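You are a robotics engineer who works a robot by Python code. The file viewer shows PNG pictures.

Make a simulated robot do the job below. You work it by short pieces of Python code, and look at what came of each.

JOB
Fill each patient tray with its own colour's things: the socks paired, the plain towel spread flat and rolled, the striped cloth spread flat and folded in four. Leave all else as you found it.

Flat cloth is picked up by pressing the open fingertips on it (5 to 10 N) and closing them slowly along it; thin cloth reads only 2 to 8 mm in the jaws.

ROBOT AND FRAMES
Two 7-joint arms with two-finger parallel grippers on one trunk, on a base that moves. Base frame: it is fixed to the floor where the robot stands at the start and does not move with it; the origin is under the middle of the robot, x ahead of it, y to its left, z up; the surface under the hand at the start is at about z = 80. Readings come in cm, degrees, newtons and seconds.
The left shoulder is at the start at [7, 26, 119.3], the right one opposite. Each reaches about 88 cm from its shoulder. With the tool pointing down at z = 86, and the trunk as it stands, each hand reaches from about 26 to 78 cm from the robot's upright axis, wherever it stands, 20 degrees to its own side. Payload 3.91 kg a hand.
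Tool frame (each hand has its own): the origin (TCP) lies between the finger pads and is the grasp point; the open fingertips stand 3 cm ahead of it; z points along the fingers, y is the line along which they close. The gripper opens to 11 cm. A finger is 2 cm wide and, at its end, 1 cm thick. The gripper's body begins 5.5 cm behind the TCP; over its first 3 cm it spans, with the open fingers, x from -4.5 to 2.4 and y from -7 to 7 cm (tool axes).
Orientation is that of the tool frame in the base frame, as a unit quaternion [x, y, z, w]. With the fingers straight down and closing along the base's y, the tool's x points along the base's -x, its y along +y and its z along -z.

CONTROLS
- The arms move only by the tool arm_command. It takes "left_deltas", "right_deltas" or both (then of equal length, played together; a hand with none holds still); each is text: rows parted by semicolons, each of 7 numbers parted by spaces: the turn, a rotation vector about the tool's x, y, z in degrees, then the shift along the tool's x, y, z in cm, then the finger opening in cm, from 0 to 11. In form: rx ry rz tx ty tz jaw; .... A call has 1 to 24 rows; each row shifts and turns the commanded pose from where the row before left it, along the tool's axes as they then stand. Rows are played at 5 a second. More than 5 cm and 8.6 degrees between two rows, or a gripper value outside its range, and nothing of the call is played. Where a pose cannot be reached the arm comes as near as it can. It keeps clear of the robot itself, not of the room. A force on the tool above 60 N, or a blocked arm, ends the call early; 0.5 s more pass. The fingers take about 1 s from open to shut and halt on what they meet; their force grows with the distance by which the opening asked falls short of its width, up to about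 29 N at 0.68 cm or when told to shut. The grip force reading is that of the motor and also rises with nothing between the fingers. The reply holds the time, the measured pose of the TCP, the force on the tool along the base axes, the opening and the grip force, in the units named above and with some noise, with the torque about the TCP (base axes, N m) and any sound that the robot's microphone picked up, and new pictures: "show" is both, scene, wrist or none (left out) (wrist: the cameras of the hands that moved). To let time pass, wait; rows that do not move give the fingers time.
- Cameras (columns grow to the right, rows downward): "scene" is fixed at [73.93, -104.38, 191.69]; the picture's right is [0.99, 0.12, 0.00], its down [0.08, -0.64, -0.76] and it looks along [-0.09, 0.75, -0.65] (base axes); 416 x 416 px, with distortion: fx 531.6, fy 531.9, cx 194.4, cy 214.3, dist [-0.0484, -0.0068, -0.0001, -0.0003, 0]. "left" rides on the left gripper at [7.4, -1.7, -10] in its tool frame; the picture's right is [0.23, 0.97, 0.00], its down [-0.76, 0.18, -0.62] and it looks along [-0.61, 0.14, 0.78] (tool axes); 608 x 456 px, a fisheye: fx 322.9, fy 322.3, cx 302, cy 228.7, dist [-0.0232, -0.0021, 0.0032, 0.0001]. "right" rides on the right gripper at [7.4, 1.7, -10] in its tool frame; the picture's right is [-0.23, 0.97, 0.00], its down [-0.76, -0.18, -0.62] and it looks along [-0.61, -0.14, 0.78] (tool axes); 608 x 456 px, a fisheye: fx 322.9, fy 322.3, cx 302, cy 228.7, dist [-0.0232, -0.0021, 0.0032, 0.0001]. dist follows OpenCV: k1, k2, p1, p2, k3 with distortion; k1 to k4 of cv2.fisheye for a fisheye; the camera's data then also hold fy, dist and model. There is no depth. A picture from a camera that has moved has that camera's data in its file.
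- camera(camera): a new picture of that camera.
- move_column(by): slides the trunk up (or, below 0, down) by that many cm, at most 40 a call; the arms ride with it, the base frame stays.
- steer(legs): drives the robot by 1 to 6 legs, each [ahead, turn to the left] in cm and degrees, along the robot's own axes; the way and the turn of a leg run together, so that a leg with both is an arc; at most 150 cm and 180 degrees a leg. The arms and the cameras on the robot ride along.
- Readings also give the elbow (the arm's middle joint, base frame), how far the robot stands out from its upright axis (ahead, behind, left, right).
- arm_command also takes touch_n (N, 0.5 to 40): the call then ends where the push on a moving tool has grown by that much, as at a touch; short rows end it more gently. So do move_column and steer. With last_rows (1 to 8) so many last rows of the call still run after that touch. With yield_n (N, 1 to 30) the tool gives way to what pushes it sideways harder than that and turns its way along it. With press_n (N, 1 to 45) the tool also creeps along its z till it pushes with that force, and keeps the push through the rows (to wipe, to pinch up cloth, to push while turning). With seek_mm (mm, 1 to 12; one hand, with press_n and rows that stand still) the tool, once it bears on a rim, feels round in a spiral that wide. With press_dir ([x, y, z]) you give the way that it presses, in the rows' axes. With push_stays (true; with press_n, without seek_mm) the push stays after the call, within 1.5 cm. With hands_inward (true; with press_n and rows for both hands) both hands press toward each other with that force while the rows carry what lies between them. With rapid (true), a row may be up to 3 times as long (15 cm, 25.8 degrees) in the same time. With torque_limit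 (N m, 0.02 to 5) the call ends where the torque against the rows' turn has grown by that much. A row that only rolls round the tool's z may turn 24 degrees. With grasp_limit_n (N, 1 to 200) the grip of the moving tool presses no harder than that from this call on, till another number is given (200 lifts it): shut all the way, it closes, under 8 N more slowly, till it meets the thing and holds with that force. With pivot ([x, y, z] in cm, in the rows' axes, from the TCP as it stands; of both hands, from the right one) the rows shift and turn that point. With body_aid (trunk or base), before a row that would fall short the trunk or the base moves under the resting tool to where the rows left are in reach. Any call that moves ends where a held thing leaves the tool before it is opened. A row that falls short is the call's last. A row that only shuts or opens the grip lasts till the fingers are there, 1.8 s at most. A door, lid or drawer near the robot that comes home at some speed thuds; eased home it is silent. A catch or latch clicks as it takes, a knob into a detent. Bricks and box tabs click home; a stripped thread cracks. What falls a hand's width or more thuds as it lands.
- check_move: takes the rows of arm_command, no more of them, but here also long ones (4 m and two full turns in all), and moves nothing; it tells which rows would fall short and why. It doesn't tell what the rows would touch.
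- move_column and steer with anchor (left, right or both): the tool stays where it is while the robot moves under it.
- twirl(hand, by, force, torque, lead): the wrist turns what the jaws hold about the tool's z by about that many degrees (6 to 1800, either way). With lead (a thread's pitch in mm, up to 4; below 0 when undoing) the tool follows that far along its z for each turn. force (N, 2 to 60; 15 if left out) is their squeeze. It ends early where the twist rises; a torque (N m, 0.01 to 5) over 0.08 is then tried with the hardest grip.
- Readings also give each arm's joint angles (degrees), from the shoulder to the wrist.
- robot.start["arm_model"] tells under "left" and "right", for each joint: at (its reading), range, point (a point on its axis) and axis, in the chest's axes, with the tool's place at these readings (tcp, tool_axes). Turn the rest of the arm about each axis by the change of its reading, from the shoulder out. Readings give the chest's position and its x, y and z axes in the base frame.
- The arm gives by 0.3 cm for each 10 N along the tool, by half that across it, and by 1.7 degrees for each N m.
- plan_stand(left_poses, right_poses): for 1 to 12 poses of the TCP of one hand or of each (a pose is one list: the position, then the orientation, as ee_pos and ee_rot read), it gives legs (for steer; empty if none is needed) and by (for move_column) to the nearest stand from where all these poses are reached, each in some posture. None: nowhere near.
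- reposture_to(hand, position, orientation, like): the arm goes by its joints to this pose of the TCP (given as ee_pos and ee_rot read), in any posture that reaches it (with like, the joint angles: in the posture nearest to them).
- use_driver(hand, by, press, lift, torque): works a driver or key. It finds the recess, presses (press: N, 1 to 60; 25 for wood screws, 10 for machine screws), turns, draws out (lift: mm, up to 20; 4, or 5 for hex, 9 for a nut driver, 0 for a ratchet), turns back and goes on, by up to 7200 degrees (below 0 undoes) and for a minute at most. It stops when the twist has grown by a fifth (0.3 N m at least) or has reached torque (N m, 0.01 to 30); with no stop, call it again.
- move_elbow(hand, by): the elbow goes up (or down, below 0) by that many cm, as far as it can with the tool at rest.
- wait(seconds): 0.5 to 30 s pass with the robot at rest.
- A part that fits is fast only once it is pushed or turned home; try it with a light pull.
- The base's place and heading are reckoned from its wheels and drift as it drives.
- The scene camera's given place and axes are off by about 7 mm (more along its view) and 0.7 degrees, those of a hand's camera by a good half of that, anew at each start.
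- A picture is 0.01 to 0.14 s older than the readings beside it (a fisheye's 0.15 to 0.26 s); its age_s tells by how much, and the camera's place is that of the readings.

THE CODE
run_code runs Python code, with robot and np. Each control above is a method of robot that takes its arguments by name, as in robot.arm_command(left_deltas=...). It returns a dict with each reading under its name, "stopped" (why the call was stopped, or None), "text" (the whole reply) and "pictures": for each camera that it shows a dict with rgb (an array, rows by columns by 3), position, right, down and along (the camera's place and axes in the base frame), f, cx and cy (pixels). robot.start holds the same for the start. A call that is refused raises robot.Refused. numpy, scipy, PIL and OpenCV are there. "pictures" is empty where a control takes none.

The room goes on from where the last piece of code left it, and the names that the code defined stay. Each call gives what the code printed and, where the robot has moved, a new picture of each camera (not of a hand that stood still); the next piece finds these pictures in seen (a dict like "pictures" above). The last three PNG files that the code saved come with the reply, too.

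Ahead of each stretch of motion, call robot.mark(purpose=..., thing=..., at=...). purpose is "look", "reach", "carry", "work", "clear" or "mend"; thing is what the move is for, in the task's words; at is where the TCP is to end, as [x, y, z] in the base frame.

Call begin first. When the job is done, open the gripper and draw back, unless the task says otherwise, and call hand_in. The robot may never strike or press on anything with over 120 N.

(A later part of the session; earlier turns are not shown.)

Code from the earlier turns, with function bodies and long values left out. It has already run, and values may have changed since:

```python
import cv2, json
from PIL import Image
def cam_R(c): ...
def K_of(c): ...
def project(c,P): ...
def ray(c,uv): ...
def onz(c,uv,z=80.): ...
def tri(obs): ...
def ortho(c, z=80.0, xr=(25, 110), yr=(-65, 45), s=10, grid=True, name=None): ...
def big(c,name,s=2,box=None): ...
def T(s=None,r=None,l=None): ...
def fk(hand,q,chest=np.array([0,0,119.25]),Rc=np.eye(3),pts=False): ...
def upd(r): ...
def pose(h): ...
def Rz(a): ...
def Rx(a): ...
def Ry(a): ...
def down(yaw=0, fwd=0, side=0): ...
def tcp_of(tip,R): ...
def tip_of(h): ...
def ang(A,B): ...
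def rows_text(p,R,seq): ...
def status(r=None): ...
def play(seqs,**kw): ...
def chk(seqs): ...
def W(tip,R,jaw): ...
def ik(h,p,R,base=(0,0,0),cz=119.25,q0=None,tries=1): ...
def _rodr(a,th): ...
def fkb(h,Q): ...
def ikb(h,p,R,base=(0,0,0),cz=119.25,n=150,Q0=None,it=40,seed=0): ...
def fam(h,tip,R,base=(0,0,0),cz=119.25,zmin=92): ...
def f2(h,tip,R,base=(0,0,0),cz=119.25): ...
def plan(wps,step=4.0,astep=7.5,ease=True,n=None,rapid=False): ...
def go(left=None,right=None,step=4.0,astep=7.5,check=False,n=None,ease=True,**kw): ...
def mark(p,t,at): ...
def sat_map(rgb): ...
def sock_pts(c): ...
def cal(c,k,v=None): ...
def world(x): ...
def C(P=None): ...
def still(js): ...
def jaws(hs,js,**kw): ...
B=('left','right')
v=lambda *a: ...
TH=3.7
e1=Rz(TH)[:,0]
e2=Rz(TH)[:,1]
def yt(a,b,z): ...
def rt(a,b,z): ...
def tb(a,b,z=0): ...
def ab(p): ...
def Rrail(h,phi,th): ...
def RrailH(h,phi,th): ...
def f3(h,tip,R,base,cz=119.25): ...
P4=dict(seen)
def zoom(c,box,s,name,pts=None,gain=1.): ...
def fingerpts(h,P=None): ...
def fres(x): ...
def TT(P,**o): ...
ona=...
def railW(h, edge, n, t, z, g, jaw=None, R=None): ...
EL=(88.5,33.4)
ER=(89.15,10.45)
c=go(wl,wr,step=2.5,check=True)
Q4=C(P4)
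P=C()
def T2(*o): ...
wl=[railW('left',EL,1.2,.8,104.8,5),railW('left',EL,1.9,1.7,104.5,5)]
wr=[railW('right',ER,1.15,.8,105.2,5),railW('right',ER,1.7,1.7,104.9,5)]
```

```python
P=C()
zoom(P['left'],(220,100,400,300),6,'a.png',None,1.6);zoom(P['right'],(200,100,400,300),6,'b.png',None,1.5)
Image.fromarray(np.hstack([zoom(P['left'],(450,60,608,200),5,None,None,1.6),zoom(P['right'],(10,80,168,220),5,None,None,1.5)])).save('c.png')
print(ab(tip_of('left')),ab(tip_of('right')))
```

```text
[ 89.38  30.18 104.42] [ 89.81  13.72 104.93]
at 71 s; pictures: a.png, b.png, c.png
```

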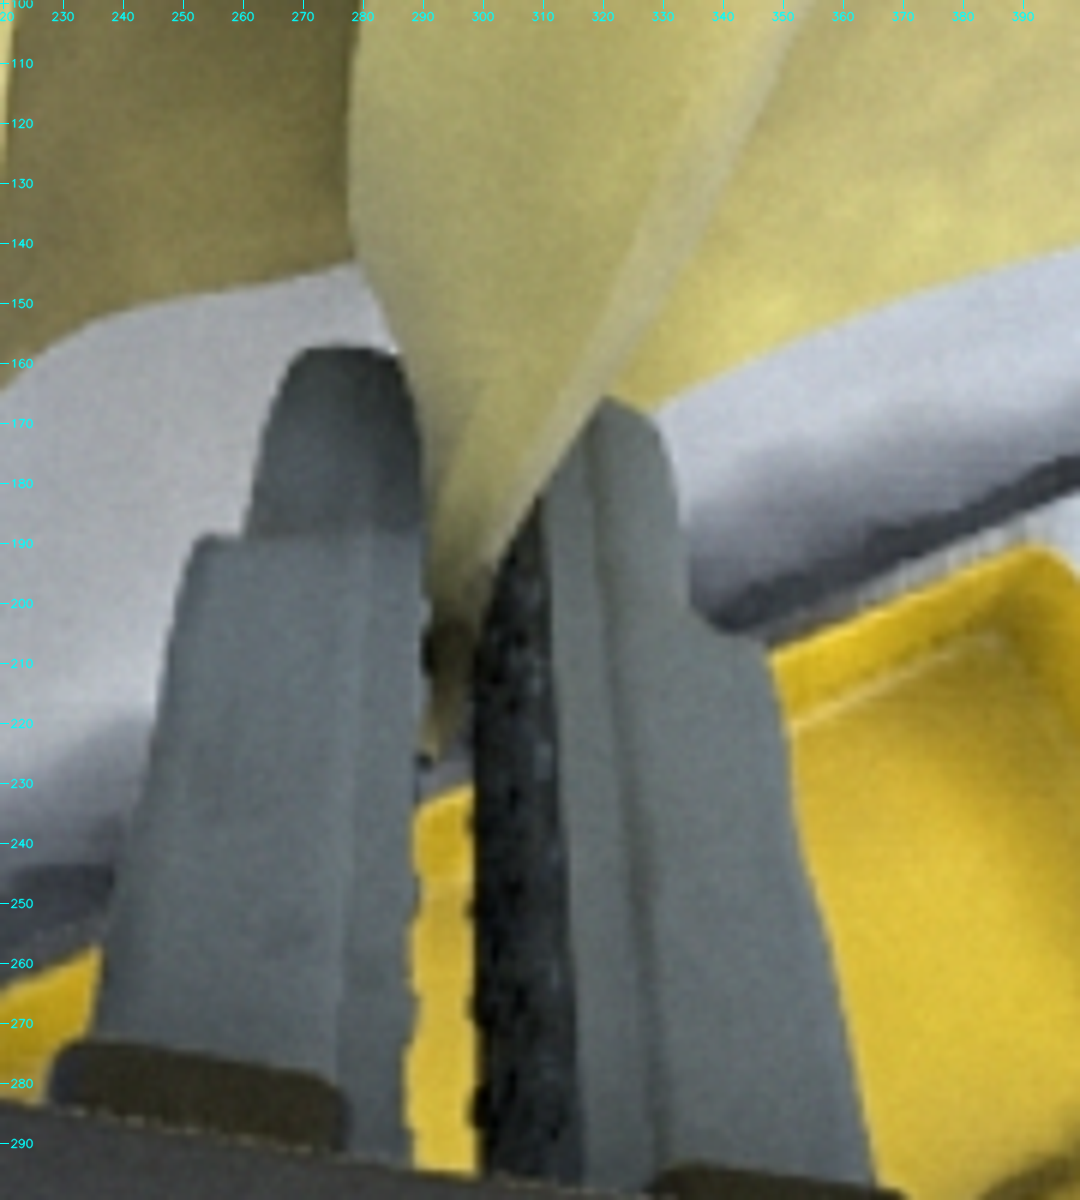

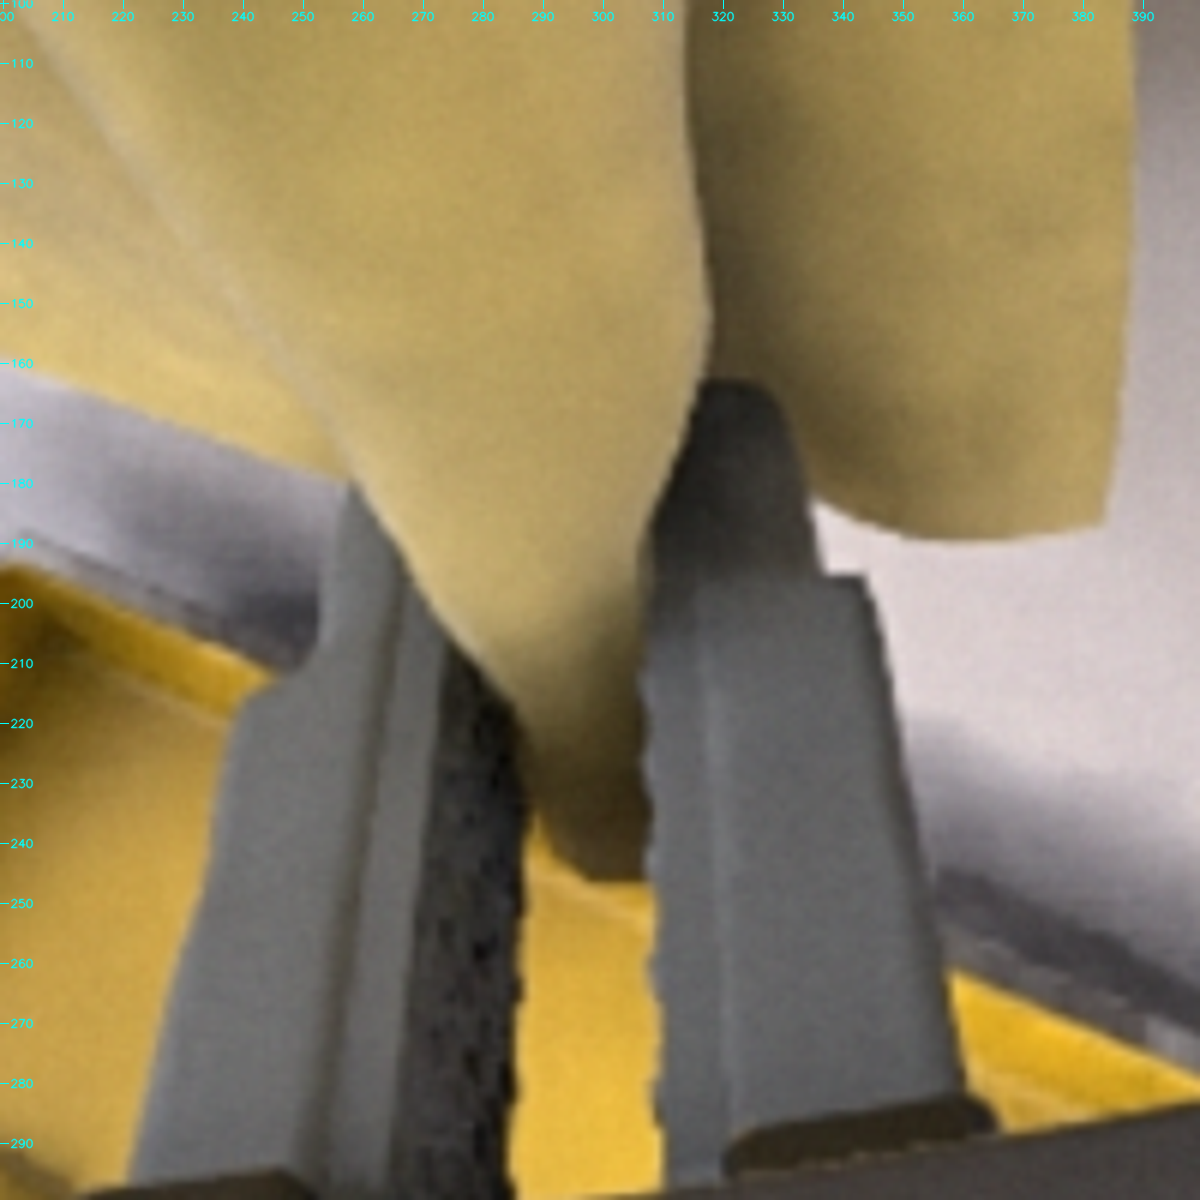

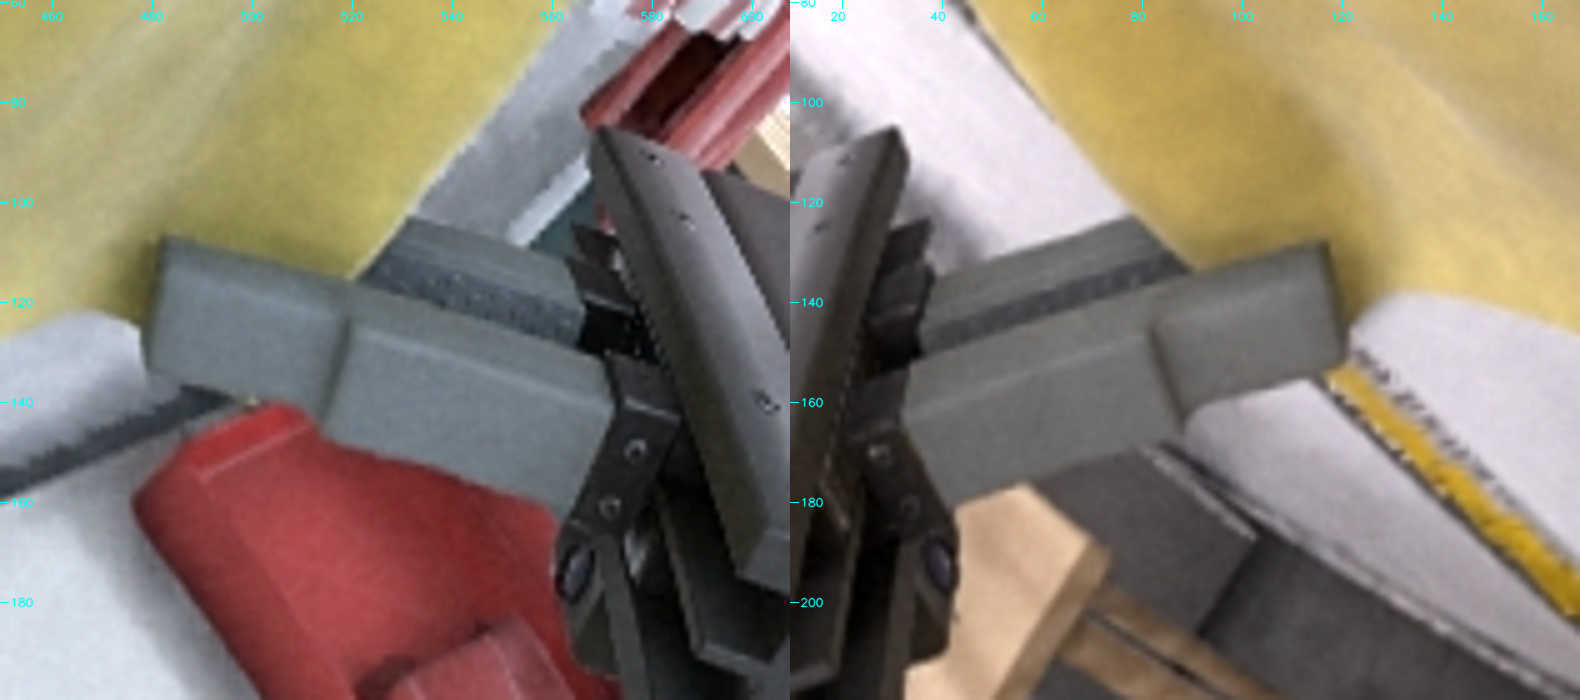

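```python
def Rlay(h,rot,pitch,lean):
    # pair turned by rot about z from facing the rail; pitch>0: fingers toward the trailing cloth; lean: fingers toward the other hand
    s=-1 if h=='left' else 1
    return Rz(TH+rot)@Ry(-pitch)@Rx(s*lean)@down(180)
def mgn(h,tip,R,base,cz=119.25):
    Q,mg,E=ikb(h,tcp_of(tip,R),R,base,cz,n=60)
    if not len(Q):return -1
    sel=(Q[:,2]<-40)&(Q[:,0]>30)&(E[:,2]>100)&(Q[:,4]<40)
    return int(mg[sel].max()) if sel.any() else -1
bs=list(range(-30,41,5));print('b',bs)
for hd in (3.6,15):
  for z,pitch in ((127,40),(127,20),(104,20),(82,0),(82,-20)):
    print('hd',hd,'z',z,'pitch',pitch)
    print('   L',[mgn('left',tb(45,b,z),Rlay('left',90,pitch,20),(10.6,0,hd)) for b in bs])
    print('   R',[mgn('right',tb(61,b,z),Rlay('right',90,pitch,20),(10.6,0,hd)) for b in bs])
```

```text
b [-30, -25, -20, -15, -10, -5, 0, 5, 10, 15, 20, 25, 30, 35, 40]
hd 3.6 z 127 pitch 40
   L [-1, -1, -1, -1, -1, -1, -1, -1, -1, -1, -1, -1, -1, -1, -1]
   R [-1, 1, 13, 25, 31, 36, 37, 32, 26, 19, 10, 0, -1, -1, -1]
hd 3.6 z 127 pitch 20
   L [-1, -1, -1, -1, -1, 0, 3, 2, 2, 2, 1, 0, -1, -1, -1]
   R [-1, -1, -1, 0, 7, 12, 15, 16, 13, 4, -1, -1, -1, -1, -1]
hd 3.6 z 104 pitch 20
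   L [-1, -1, -1, -1, -1, -1, 3, 7, 3, -1, -1, -1, -1, -1, -1]
   R [13, 17, 19, 22, 26, 29, 29, 22, 14, 7, -1, -1, -1, -1, -1]
hd 3.6 z 82 pitch 0
   L [-1, -1, -1, -1, -1, 0, 2, 7, 2, -1, -1, -1, -1, -1, 2]
   R [16, 16, 18, 19, 19, 17, 9, 0, -1, -1, -1, -1, -1, -1, -1]
hd 3.6 z 82 pitch -20
   L [-1, -1, 0, 3, 7, 10, 7, 3, 0, -1, -1, -1, 2, 6, 12]
   R [7, 9, 7, 5, 3, -1, -1, -1, -1, -1, -1, -1, -1, -1, -1]
hd 15 z 127 pitch 40
   L [-1, -1, -1, -1, -1, -1, -1, -1, -1, 0, 1, 1, 1, 0, 0]
   R [-1, -1, 7, 18, 24, 34, 37, 39, 41, 35, 27, 19, 10, -1, -1]
hd 15 z 127 pitch 20
   L [-1, -1, -1, -1, -1, -1, 2, 3, 5, 5, 4, 5, 3, 2, 0]
   R [-1, -1, -1, 1, 5, 11, 17, 21, 21, 18, 12, 1, -1, -1, -1]
hd 15 z 104 pitch 20
   L [-1, -1, -1, -1, -1, -1, -1, 2, 7, 6, 1, -1, -1, -1, -1]
   R [2, 5, 13, 21, 27, 27, 29, 31, 32, 25, 16, 8, -1, -1, -1]
hd 15 z 82 pitch 0
   L [-1, -1, -1, -1, -1, -1, 0, 4, 9, 7, 4, 3, 3, 5, 9]
   R [15, 17, 20, 19, 20, 21, 21, 21, 12, 2, -1, -1, -1, -1, -1]
hd 15 z 82 pitch -20
   L [-1, -1, -1, 0, 4, 9, 16, 11, 7, 5, 5, 6, 8, 13, 18]
   R [4, 6, 9, 12, 10, 7, 5, -1, -1, -1, -1, -1, -1, -1, -1]
at 71 s; pictures: none, as the robot has not moved
```

```python
print('b',bs)
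for base in ((10.6,0,3.6),(10.6,0,12),(4,0,8)):
  for z,pl_,pr_ in ((127,-20,40),(104,-25,30),(82,-25,20),(82,-35,35)):
    print(base,'z',z,'pitch',pl_,pr_)
    print('   L',[mgn('left',tb(45.5,b,z),Rlay('left',90,pl_,-5),base) for b in bs])
    print('   R',[mgn('right',tb(61.5,b,z),Rlay('right',90,pr_,-5),base) for b in bs])
```

```text
b [-30, -25, -20, -15, -10, -5, 0, 5, 10, 15, 20, 25, 30, 35, 40]
(10.6, 0, 3.6) z 127 pitch -20 40
   L [-1, 4, 12, 20, 25, 26, 24, 20, 16, 13, 10, 6, 2, -1, -1]
   R [21, 25, 27, 31, 34, 36, 37, 38, 33, 25, 17, 9, 0, -1, -1]
(10.6, 0, 3.6) z 104 pitch -25 30
   L [-1, 6, 13, 20, 24, 17, 11, 7, 5, 4, 4, 6, 9, 6, 0]
   R [28, 30, 30, 29, 30, 32, 36, 35, 28, 21, 13, 5, -1, -1, -1]
(10.6, 0, 3.6) z 82 pitch -25 20
   L [-1, 5, 12, 19, 25, 25, 20, 16, 13, 12, 13, 15, 18, 23, 23]
   R [24, 29, 32, 28, 28, 31, 33, 27, 21, 14, 5, -1, -1, -1, -1]
(10.6, 0, 3.6) z 82 pitch -35 35
   L [4, 12, 19, 27, 29, 24, 19, 16, 15, 15, 16, 19, 23, 29, 30]
   R [34, 37, 36, 38, 38, 40, 40, 38, 31, 24, 16, 7, -1, -1, -1]
(10.6, 0, 12) z 127 pitch -20 40
   L [-1, -1, 5, 13, 20, 26, 27, 21, 22, 18, 16, 13, 8, 3, -1]
   R [1, 12, 22, 24, 29, 32, 34, 34, 35, 35, 28, 20, 11, 1, -1]
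(10.6, 0, 12) z 104 pitch -25 30
   L [-1, -1, 5, 12, 20, 25, 20, 16, 13, 11, 11, 13, 17, 16, 13]
   R [19, 24, 22, 21, 21, 23, 27, 31, 37, 31, 24, 16, 8, -1, -1]
(10.6, 0, 12) z 82 pitch -25 20
   L [-1, -1, 4, 11, 18, 25, 28, 24, 21, 20, 20, 22, 25, 24, 28]
   R [22, 25, 28, 29, 27, 27, 30, 35, 31, 23, 17, 8, -1, -1, -1]
(10.6, 0, 12) z 82 pitch -35 35
   L [-1, 3, 11, 18, 26, 31, 27, 24, 22, 22, 23, 25, 29, 29, 30]
   R [34, 34, 31, 31, 30, 32, 35, 39, 42, 34, 27, 19, 11, 0, -1]
(4, 0, 8) z 127 pitch -20 40
   L [-1, -1, 4, 11, 18, 25, 25, 24, 24, 20, 14, 9, 4, 2, -1]
   R [15, 21, 26, 28, 31, 32, 37, 34, 34, 27, 19, 10, 0, -1, -1]
(4, 0, 8) z 104 pitch -25 30
   L [-1, 0, 8, 16, 23, 31, 29, 25, 23, 21, 22, 23, 23, 20, 15]
   R [26, 28, 31, 30, 32, 34, 36, 38, 32, 25, 17, 8, -1, -1, -1]
(4, 0, 8) z 82 pitch -25 20
   L [-1, -1, 7, 15, 22, 29, 35, 33, 30, 29, 29, 31, 31, 28, 24]
   R [24, 25, 30, 32, 28, 31, 34, 31, 25, 17, 7, -1, -1, -1, -1]
(4, 0, 8) z 82 pitch -35 35
   L [-1, 6, 14, 21, 29, 35, 35, 33, 31, 31, 32, 33, 36, 32, 28]
   R [30, 38, 38, 38, 38, 40, 42, 41, 35, 27, 19, 10, -1, -1, -1]
at 71 s; pictures: none, as the robot has not moved
```

```python
def pairW(a,b,z,rot,RL,RR,w=15.7,jaw=0):
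    u=Rz(rot)@e2*w/2;c=tb(a,b,z)
    return W(c+u,RL,jaw),W(c-u,RR,jaw)
def unz(l):return [a for a,b in l],[b for a,b in l]
seq=[pairW(82,22,107,0,RrailH('left',35,28),RrailH('right',35,28),16),
     pairW(70,22,118,0,Rlay('left',0,48,28),Rlay('right',0,48,28)),
     pairW(60,22,129,0,Rlay('left',0,40,25),Rlay('right',0,40,25)),
     pairW(54,22,131,30,Rlay('left',30,18,20),Rlay('right',30,42,12)),
     pairW(53,23,130,62,Rlay('left',62,-5,8),Rlay('right',62,42,3)),
     pairW(53,24,127.5,90,Rlay('left',90,-20,-2),Rlay('right',90,42,-2))]
wl,wr=unz(seq)
c=go(wl,wr,step=3.5,check=True)
if 'every row' in c['text']:
    mark('carry','yellow towel',wl[-1][0]);go(wl,wr,step=3.5);status()
```

```text
28 rows; left hand would fall short: row 18 (row 18: joint 1, 5 at its end (1 is at the shoulder); short by 0.6 cm and 7.0 degrees; another posture of the arm reaches the last pose; with body_aid the robot looks for a place from which the rows are in reach)
at 71 s; pictures: scene
```

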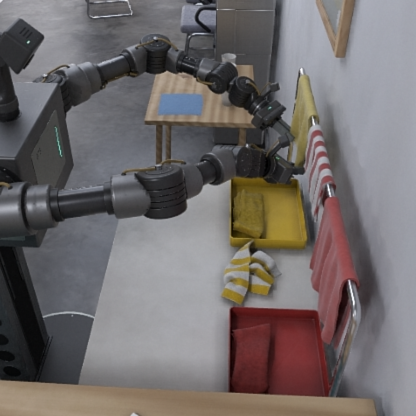

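```python
seq[3]=pairW(55,22,130,30,Rlay('left',30,16,30),Rlay('right',30,42,12))
seq[4]=pairW(54,22.5,129,62,Rlay('left',62,-13,22),Rlay('right',62,42,3))
seq[5]=pairW(53,23.5,127.5,90,Rlay('left',90,-32,6),Rlay('right',90,42,-2))
wl,wr=unz(seq)
c=go(wl,wr,step=3.5,check=True)
if 'every row' in c['text']:
    mark('carry','yellow towel',wl[-1][0]);go(wl,wr,step=3.5);status()
```

```text
28 rows; every row is in reach
left tip [ 43.7   26.38 127.66] gap 0.51 F [6.0, -0.5, 0.0] gripF 28.7 q [151.8, 59.9, -94.2, 123.5, -69.6, 55.9, 93.2]
right tip [ 59.    27.34 127.44] gap 0.65 F [-5.7, -0.3, -0.6] gripF 14.0 q [129.2, -9.7, -95.0, 63.4, -43.7, 40.5, -74.4]
t 77.8 stopped None base [10.61, 0.04, 3.6] chest z 119.32
at 78 s; pictures: scene, right, left
```

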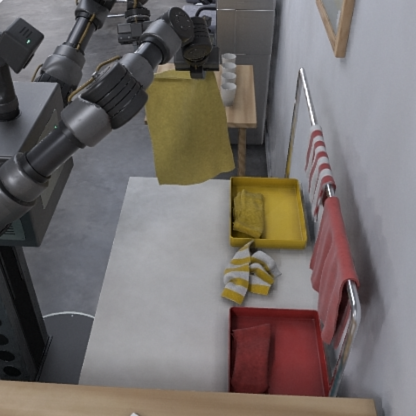

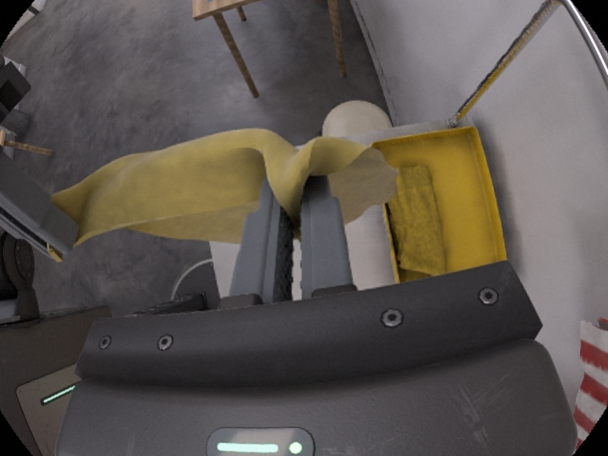

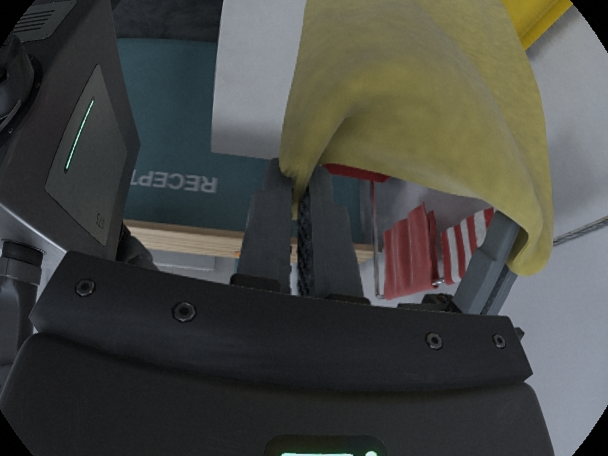

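```python
P=C()
zoom(P['scene'],(120,20,260,200),6,'a.png',None,1.3);big(P['left'],'b.png',2);big(P['right'],'c.png',2)
def onb(c,uv,b):
    D=ray(c,uv)[0];o=c['position'];return ab(o+D*(b-o@e2)/(D@e2))
for b_ in (21,23.5,26):print(b_,[onb(P['scene'],u,b_).tolist() for u in((160,183),(200,181),(235,168))])
print(ab(tip_of('left')),ab(tip_of('right')))
```

```text
21 [[49.03, 21.0, 92.3], [61.37, 21.0, 93.56], [71.8, 21.0, 98.82]]
23.5 [[48.69, 23.5, 90.41], [61.27, 23.5, 91.69], [71.9, 23.5, 97.05]]
26 [[48.36, 26.0, 88.51], [61.17, 26.0, 89.81], [72.0, 26.0, 95.27]]
[ 45.31  23.51 127.66] [ 60.64  23.48 127.44]
at 78 s; pictures: a.png, b.png, c.png
```

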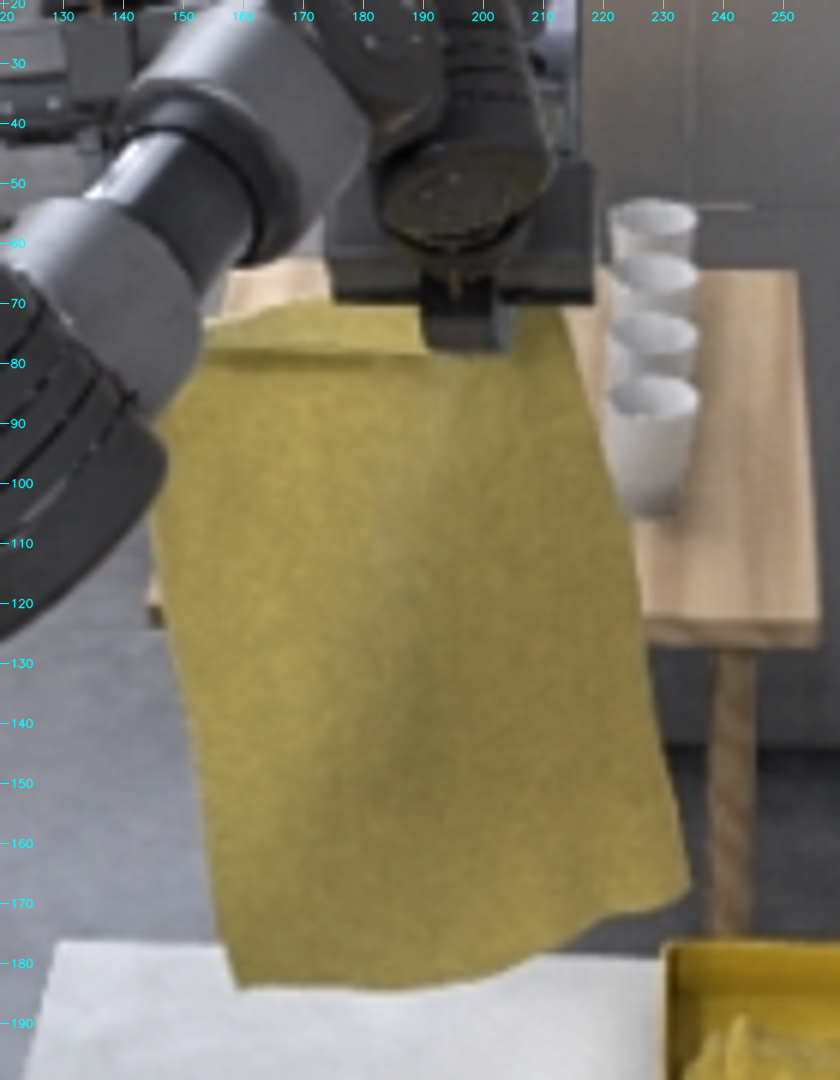

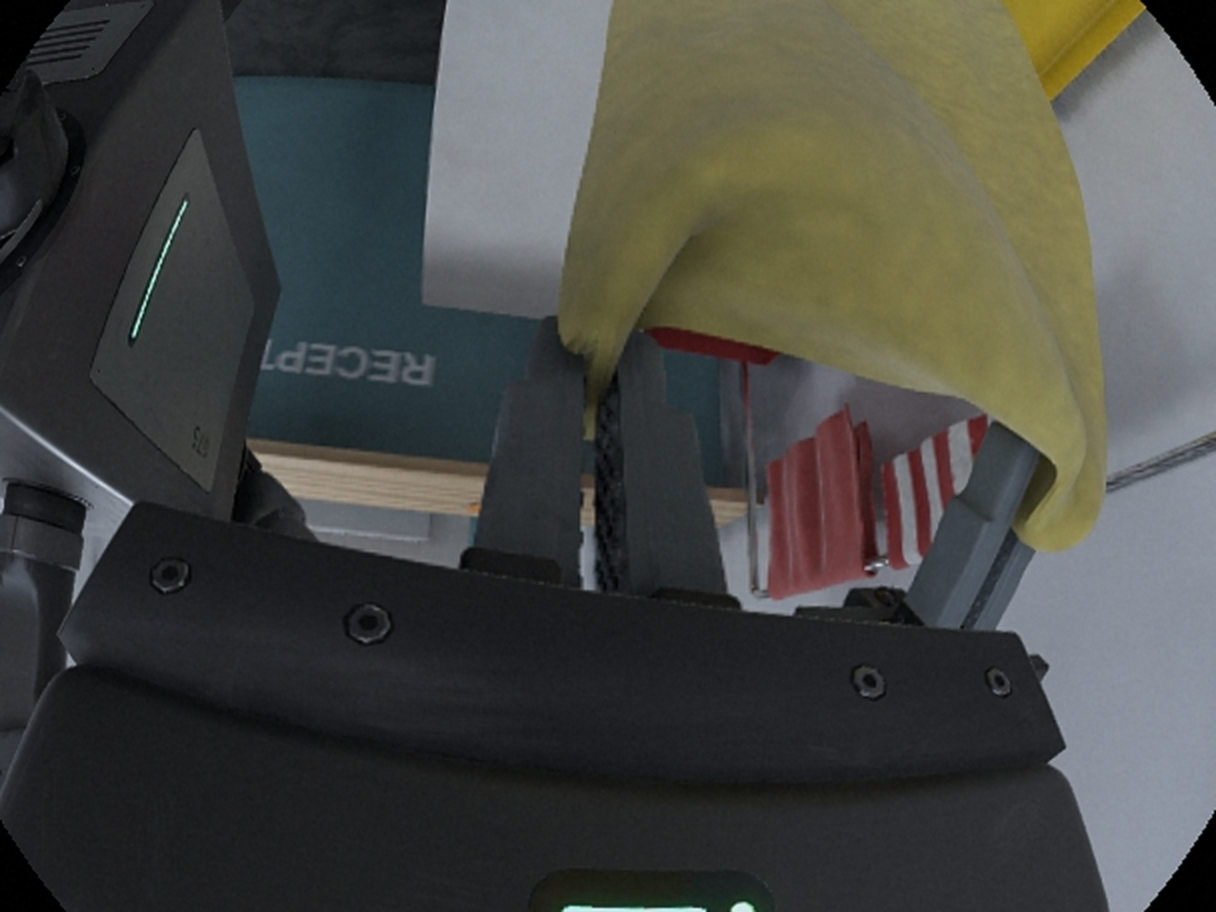

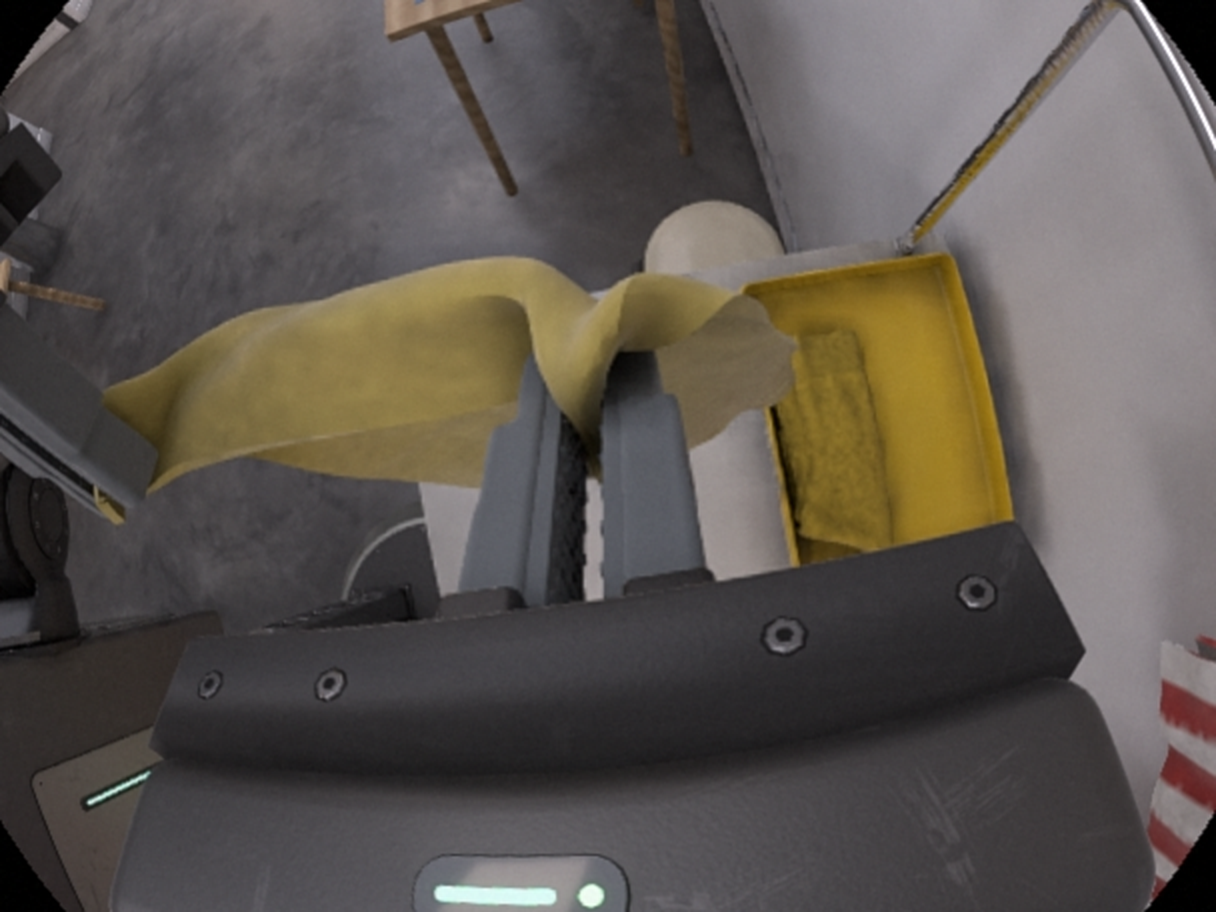

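```python
def snap(ks=('scene','left','right')):
    o={}
    for k in ks:o.update(robot.camera(camera=k)['pictures'])
    return C(o)
P=snap()
zoom(P['scene'],(120,20,260,200),6,'a.png',None,1.3);big(P['right'],'c.png',2)
```

```text
at 81 s; pictures: a.png, c.png
```

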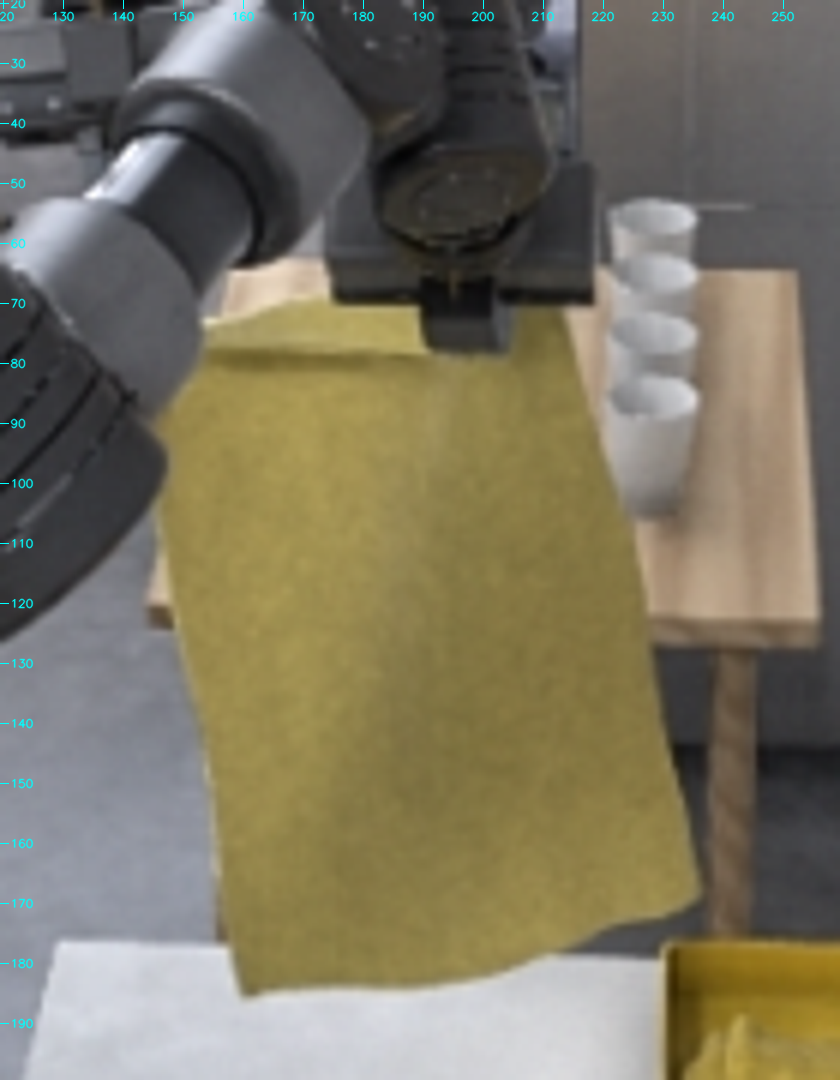

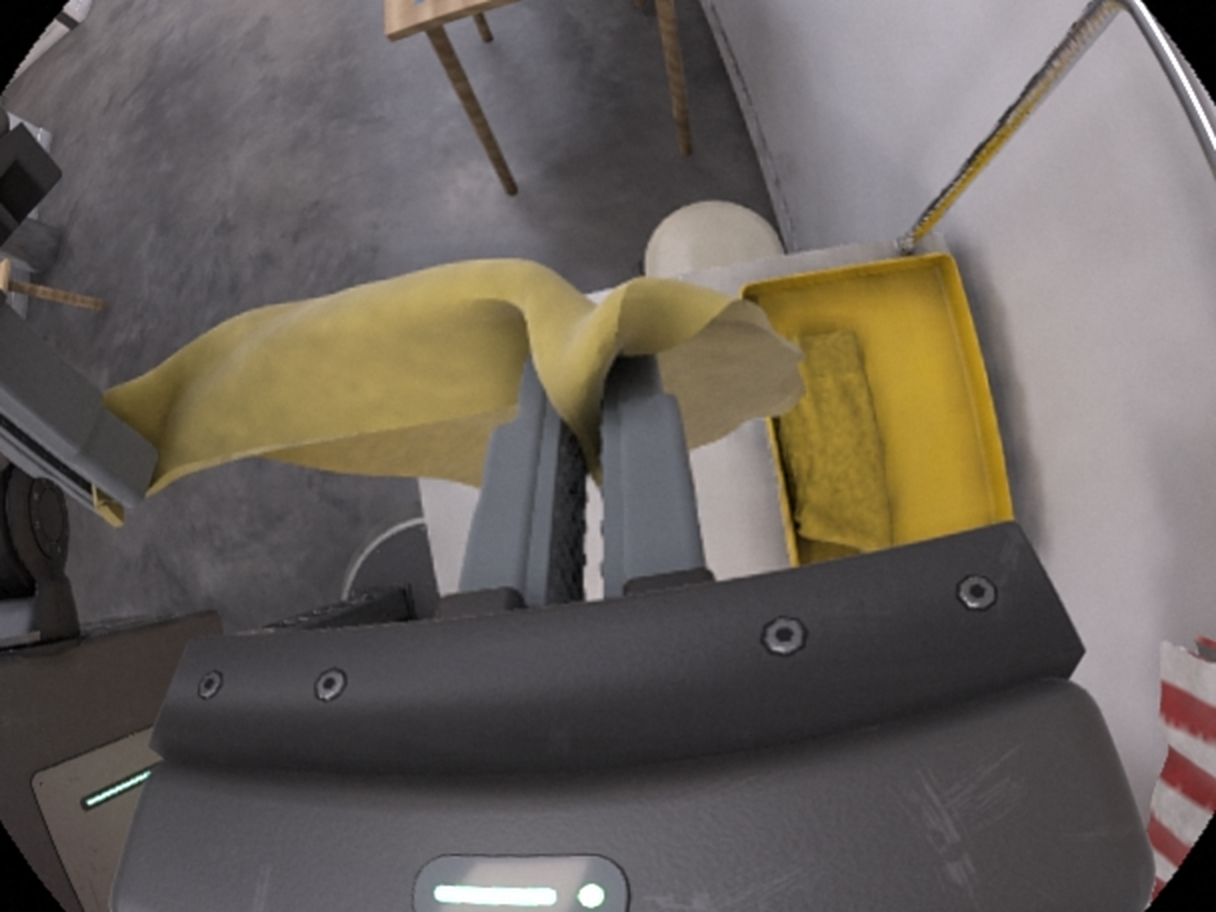

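```python
def layW(aL,b,z,db,dz,pl_,pr_,w=14.8,ll=0,lr=0,jaw=0):
    return W(tb(aL,b,z),Rlay('left',90,pl_,ll),jaw),W(tb(aL+w,b+db,z+dz),Rlay('right',90,pr_,lr),jaw)
seq=[layW(43,23.5,123,0,-2.2,-34,42,ll=2),layW(42.6,21,116.5,.4,-2.1,-34,42,ll=-3),layW(42.6,3,99,1.5,-1.5,-32,36,ll=-6),layW(42.6,-12,86,2,-.8,-30,25,ll=-4),layW(42.6,-18.5,82.6,2.2,0,-30,15,ll=0)]
wl,wr=unz(seq)
c=go(wl,wr,step=3.3,check=True)
if 'every row' in c['text']:
    mark('carry','yellow towel',wl[-1][0]);go(wl,wr,step=3.3);status()
```

```text
22 rows; left hand would fall short: row 8, 9, 10, 11 (row 8: joint 3, 4 at its end (1 is at the shoulder); short by 2.2 cm and 0.0 degrees; another posture of the arm reaches the last pose; with body_aid the robot looks for a place from which the rows are in reach)
at 81 s; pictures: scene
```

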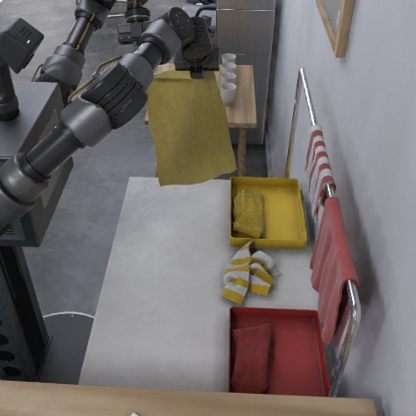

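```python
seq=[layW(43.2,23.5,123,0,-2.2,-32,42,ll=-4),layW(43,21,116.5,.4,-2.1,-28,42,ll=-14),layW(43,13,108.5,1,-1.8,-26,40,ll=-18),layW(43,3,99,1.5,-1.5,-26,36,ll=-14),layW(42.8,-12,86,2,-.8,-30,25,ll=-5),layW(42.8,-18.5,82.6,2.2,0,-30,15,ll=0)]
wl,wr=unz(seq)
c=go(wl,wr,step=3.3,check=True)
if 'every row' in c['text']:
    mark('carry','yellow towel',wl[-1][0]);go(wl,wr,step=3.3);status()
```

```text
22 rows; every row is in reach
left tip [ 43.35 -15.78  82.66] gap 0.49 F [4.6, 0.3, 0.0] gripF 28.8 q [87.5, -11.3, -111.6, 108.8, -42.4, -21.8, 111.8]
right tip [ 58.37 -12.66  82.56] gap 0.64 F [-4.5, -1.1, 0.0] gripF 13.5 q [100.1, 29.6, -125.3, 112.9, -44.0, -0.1, -100.8]
t 85.8 stopped None base [10.61, 0.04, 3.6] chest z 119.3
at 86 s; pictures: scene, right, left
```

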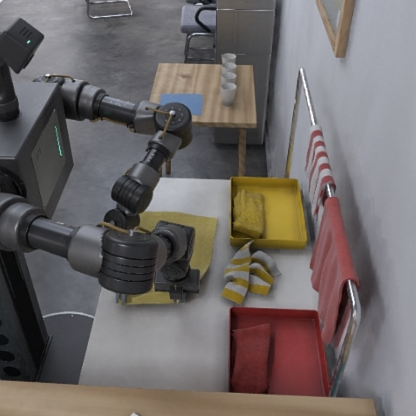

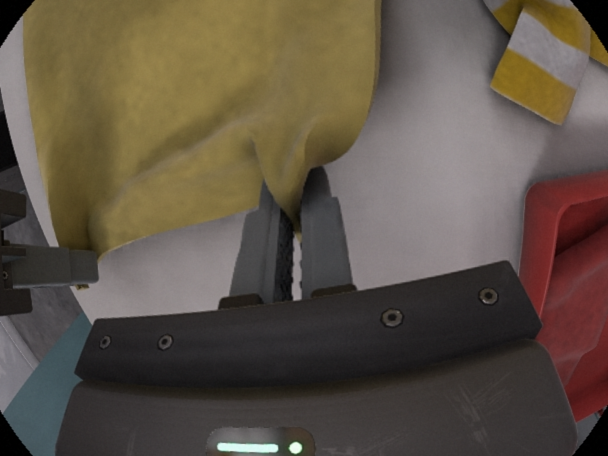

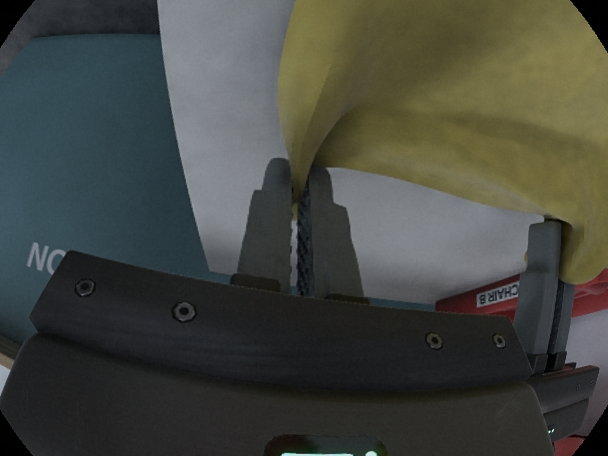

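```python
RL=Rlay('left',90,-30,0);RR=Rlay('right',90,15,0)
mark('clear','yellow towel',tb(40,-19,90))
jaws(B,[2.4])
go([W(tb(41.3,-19,81.7),RL,2.8),W(tb(39,-19.6,81.8),RL,2.8),W(tb(39.5,-19.5,88),Rlay('left',80,-25,-3),3)],
   [W(tb(61,-17.2,81.5),RR,2.8),W(tb(65,-18.3,81.6),RR,2.8),W(tb(65,-19,88),Rlay('right',75,12,0),3)],step=1.8);status()
```

```text
left tip [ 40.33 -16.95  88.15] gap 3.06 F [-0.6, -0.7, -0.5] gripF 0.0 q [95.7, -15.4, -105.0, 108.4, -48.0, -6.6, 110.9]
right tip [ 66.48 -14.67  88.48] gap 2.82 F [0.5, -0.3, 0.3] gripF 0.1 q [106.5, 29.0, -122.7, 102.7, -50.4, 7.9, -91.2]
t 90.7 stopped None base [10.61, 0.04, 3.6] chest z 119.24
at 91 s; pictures: scene, right, left
```

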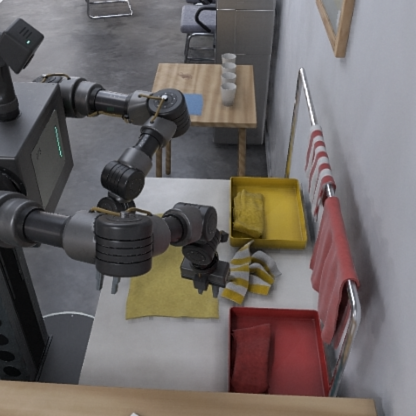

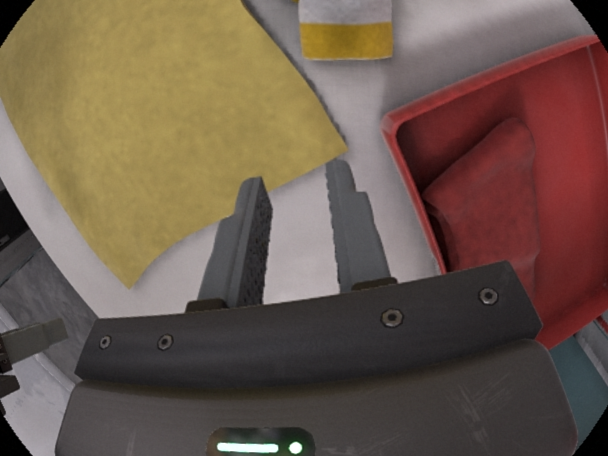

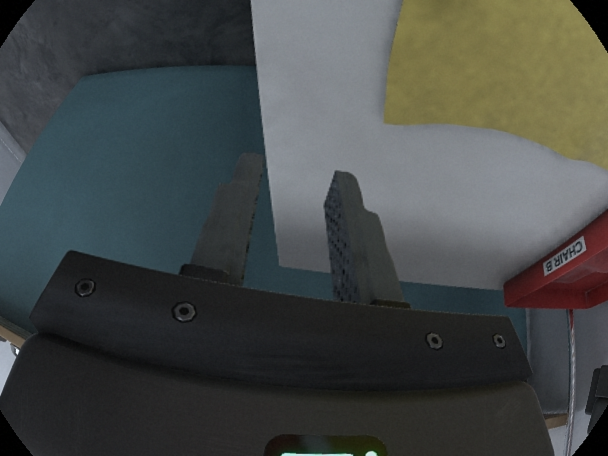

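```python
def orthoT(c,z=80.5,ar=(32,72),br=(-30,30),s=16,name=None,gain=1.,pts=None):
    d=dict(c);Rt=Rz(-TH)
    for k in('position','right','down','along'):d[k]=Rt@np.asarray(c[k])
    if gain!=1:d['rgb']=np.clip(c['rgb']*gain,0,255).astype(np.uint8)
    im=ortho(d,z,ar,br,s)
    if pts is not None:
        for p in pts:cv2.circle(im,(int((br[1]-p[1])*s),int((ar[1]-p[0])*s)),3,(255,0,255),-1)
    if name:Image.fromarray(im).save(name)
    return im
P=snap();orthoT(P['scene'],name='a.png');orthoT(P['right'],name='b.png');orthoT(P['left'],name='c.png',gain=1.3);
```

```text
at 91 s; pictures: a.png, b.png, c.png
```

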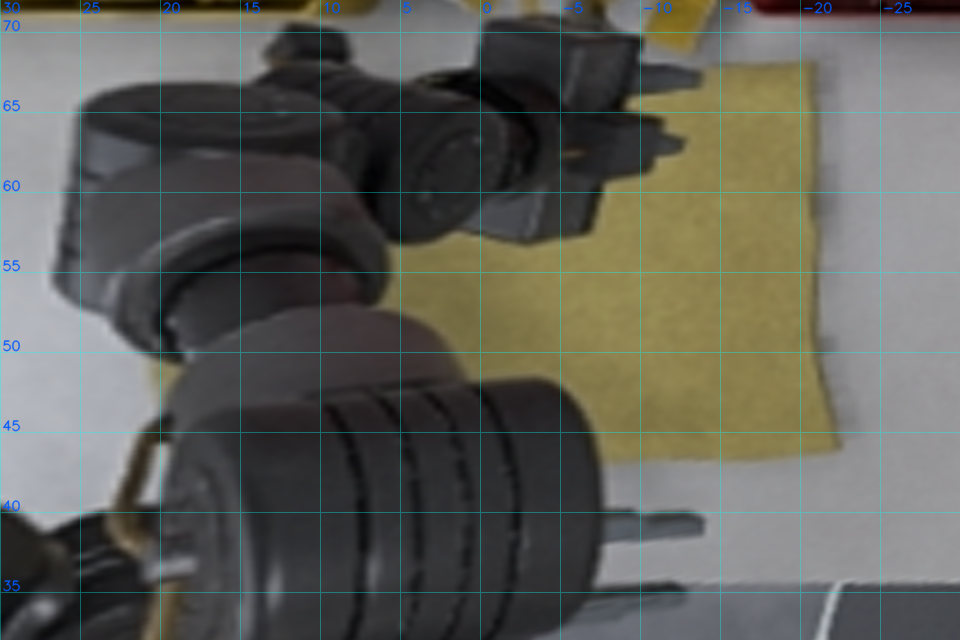

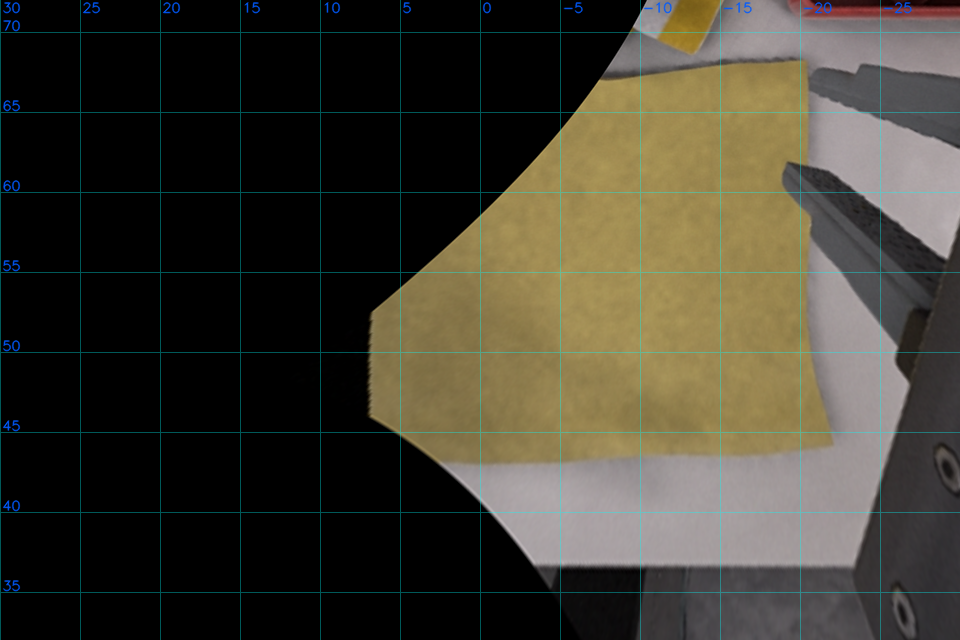

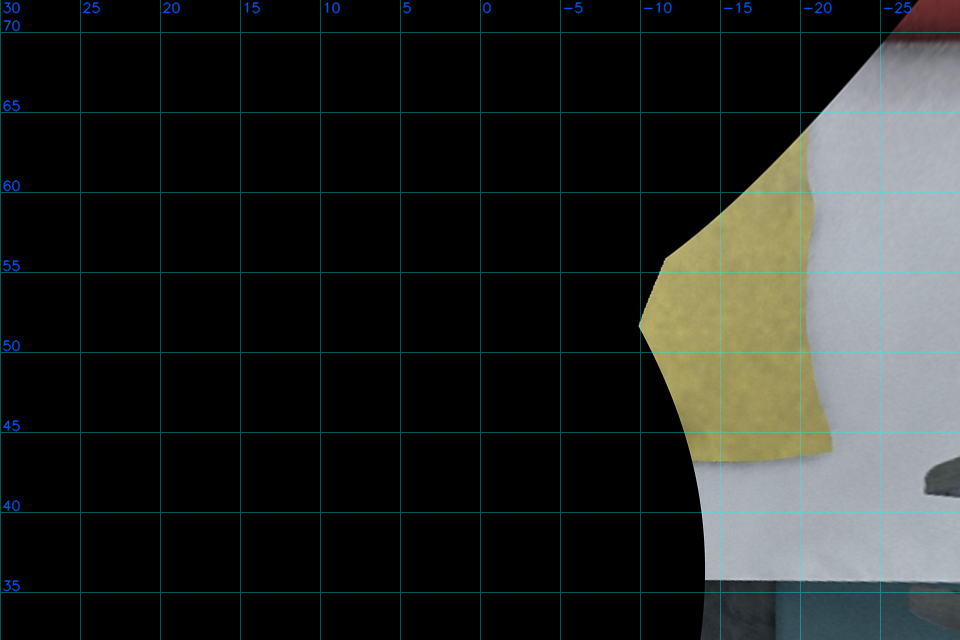

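```python
import shutil,os,sys
print(shutil.which('gcc'),shutil.which('cc'),shutil.which('clang'),os.cpu_count(),sys.version)
import scipy; print(np.__version__, scipy.__version__)
```

```text
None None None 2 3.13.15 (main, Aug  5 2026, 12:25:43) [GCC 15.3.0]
2.3.5 1.16.1
at 91 s; pictures: none, as the robot has not moved
```

```python
def Rroll(tilt,lean=0,yaw=180):
    # closing across the roll (along b); tilt>0: wrist toward +b; lean>0: fingers toward +a
    return Rz(TH)@Rx(-tilt)@Ry(-lean)@down(yaw)
bs=list(range(-25,21,5));print('b',bs)
for hd in (3.6,-6,-15):
  for tilt in (-45,-20,0,30,60):
    base=(10.6,0,hd)
    print(hd,tilt,'L',[mgn('left',tb(48,b,82),Rroll(tilt,8),base) for b in bs],'R',[mgn('right',tb(63.5,b,82),Rroll(tilt,-5),base) for b in bs],'R56',[mgn('right',tb(56,b,82),Rroll(tilt,5),base) for b in bs])
```

```text
b [-25, -20, -15, -10, -5, 0, 5, 10, 15, 20]
3.6 -45 L [-1, -1, -1, -1, -1, -1, -1, -1, -1, 3] R [36, 39, 40, 42, 44, 43, 40, 33, 25, 17] R56 [34, 31, 29, 30, 31, 33, 36, 39, 31, 24]
3.6 -20 L [-1, -1, -1, -1, -1, 1, 6, 6, 12, 10] R [30, 30, 30, 32, 33, 31, 25, 17, 8, -1] R56 [26, 25, 25, 27, 30, 34, 27, 22, 14, 7]
3.6 0 L [-1, -1, -1, 4, 10, 15, 19, 13, 9, 6] R [21, 20, 19, 18, 18, 15, 7, -1, -1, -1] R56 [23, 20, 18, 17, 16, 16, 12, 5, -1, -1]
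3.6 30 L [8, 15, 21, 27, 20, 15, 12, 10, 9, 10] R [7, 8, 5, 1, -1, -1, -1, -1, -1, -1] R56 [10, 9, 8, 4, 0, -1, -1, -1, -1, -1]
3.6 60 L [24, 30, 27, 24, 21, 20, 19, 19, 21, 24] R [-1, -1, -1, -1, -1, -1, -1, -1, -1, -1] R56 [-1, -1, -1, -1, -1, -1, -1, -1, -1, -1]
-6 -45 L [-1, -1, -1, -1, -1, -1, -1, 1, 2, 3] R [37, 39, 42, 39, 37, 32, 25, 18, 10, 1] R56 [42, 40, 38, 38, 39, 41, 35, 27, 20, 12]
-6 -20 L [-1, -1, -1, -1, 3, 6, 11, 14, 8, 3] R [29, 31, 31, 30, 24, 17, 10, 1, -1, -1] R56 [33, 31, 31, 33, 31, 25, 18, 11, 3, -1]
-6 0 L [-1, 0, 6, 11, 16, 16, 10, 4, 1, -1] R [21, 21, 20, 15, 8, 0, -1, -1, -1, -1] R56 [22, 20, 18, 18, 16, 9, 2, -1, -1, -1]
-6 30 L [15, 22, 26, 19, 12, 8, 4, 3, 2, 4] R [5, 2, -1, -1, -1, -1, -1, -1, -1, -1] R56 [11, 7, 3, -1, -1, -1, -1, -1, -1, -1]
-6 60 L [32, 29, 24, 19, 16, 14, 13, 14, 16, 19] R [-1, -1, -1, -1, -1, -1, -1, -1, -1, -1] R56 [-1, -1, -1, -1, -1, -1, -1, -1, -1, -1]
-15 -45 L [-1, -1, -1, -1, -1, -1, 3, 4, 2, 5] R [35, 35, 32, 27, 22, 17, 10, 3, -1, -1] R56 [40, 43, 44, 43, 36, 30, 24, 17, 9, 1]
-15 -20 L [-1, -1, 0, 5, 8, 13, 14, 7, 1, -1] R [27, 26, 22, 16, 9, 2, -1, -1, -1, -1] R56 [31, 32, 34, 29, 22, 15, 8, 1, -1, -1]
-15 0 L [2, 7, 13, 16, 15, 9, 3, -1, -1, -1] R [19, 14, 8, 0, -1, -1, -1, -1, -1, -1] R56 [22, 21, 19, 13, 7, 0, -1, -1, -1, -1]
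-15 30 L [23, 26, 18, 11, 5, 1, -1, -1, -1, 0] R [-1, -1, -1, -1, -1, -1, -1, -1, -1, -1] R56 [5, 1, -1, -1, -1, -1, -1, -1, -1, -1]
-15 60 L [29, 23, 18, 13, 10, 9, 9, 10, 13, 17] R [-1, -1, -1, -1, -1, -1, -1, -1, -1, -1] R56 [-1, -1, -1, -1, -1, -1, -1, -1, -1, -1]
at 91 s; pictures: none, as the robot has not moved
```

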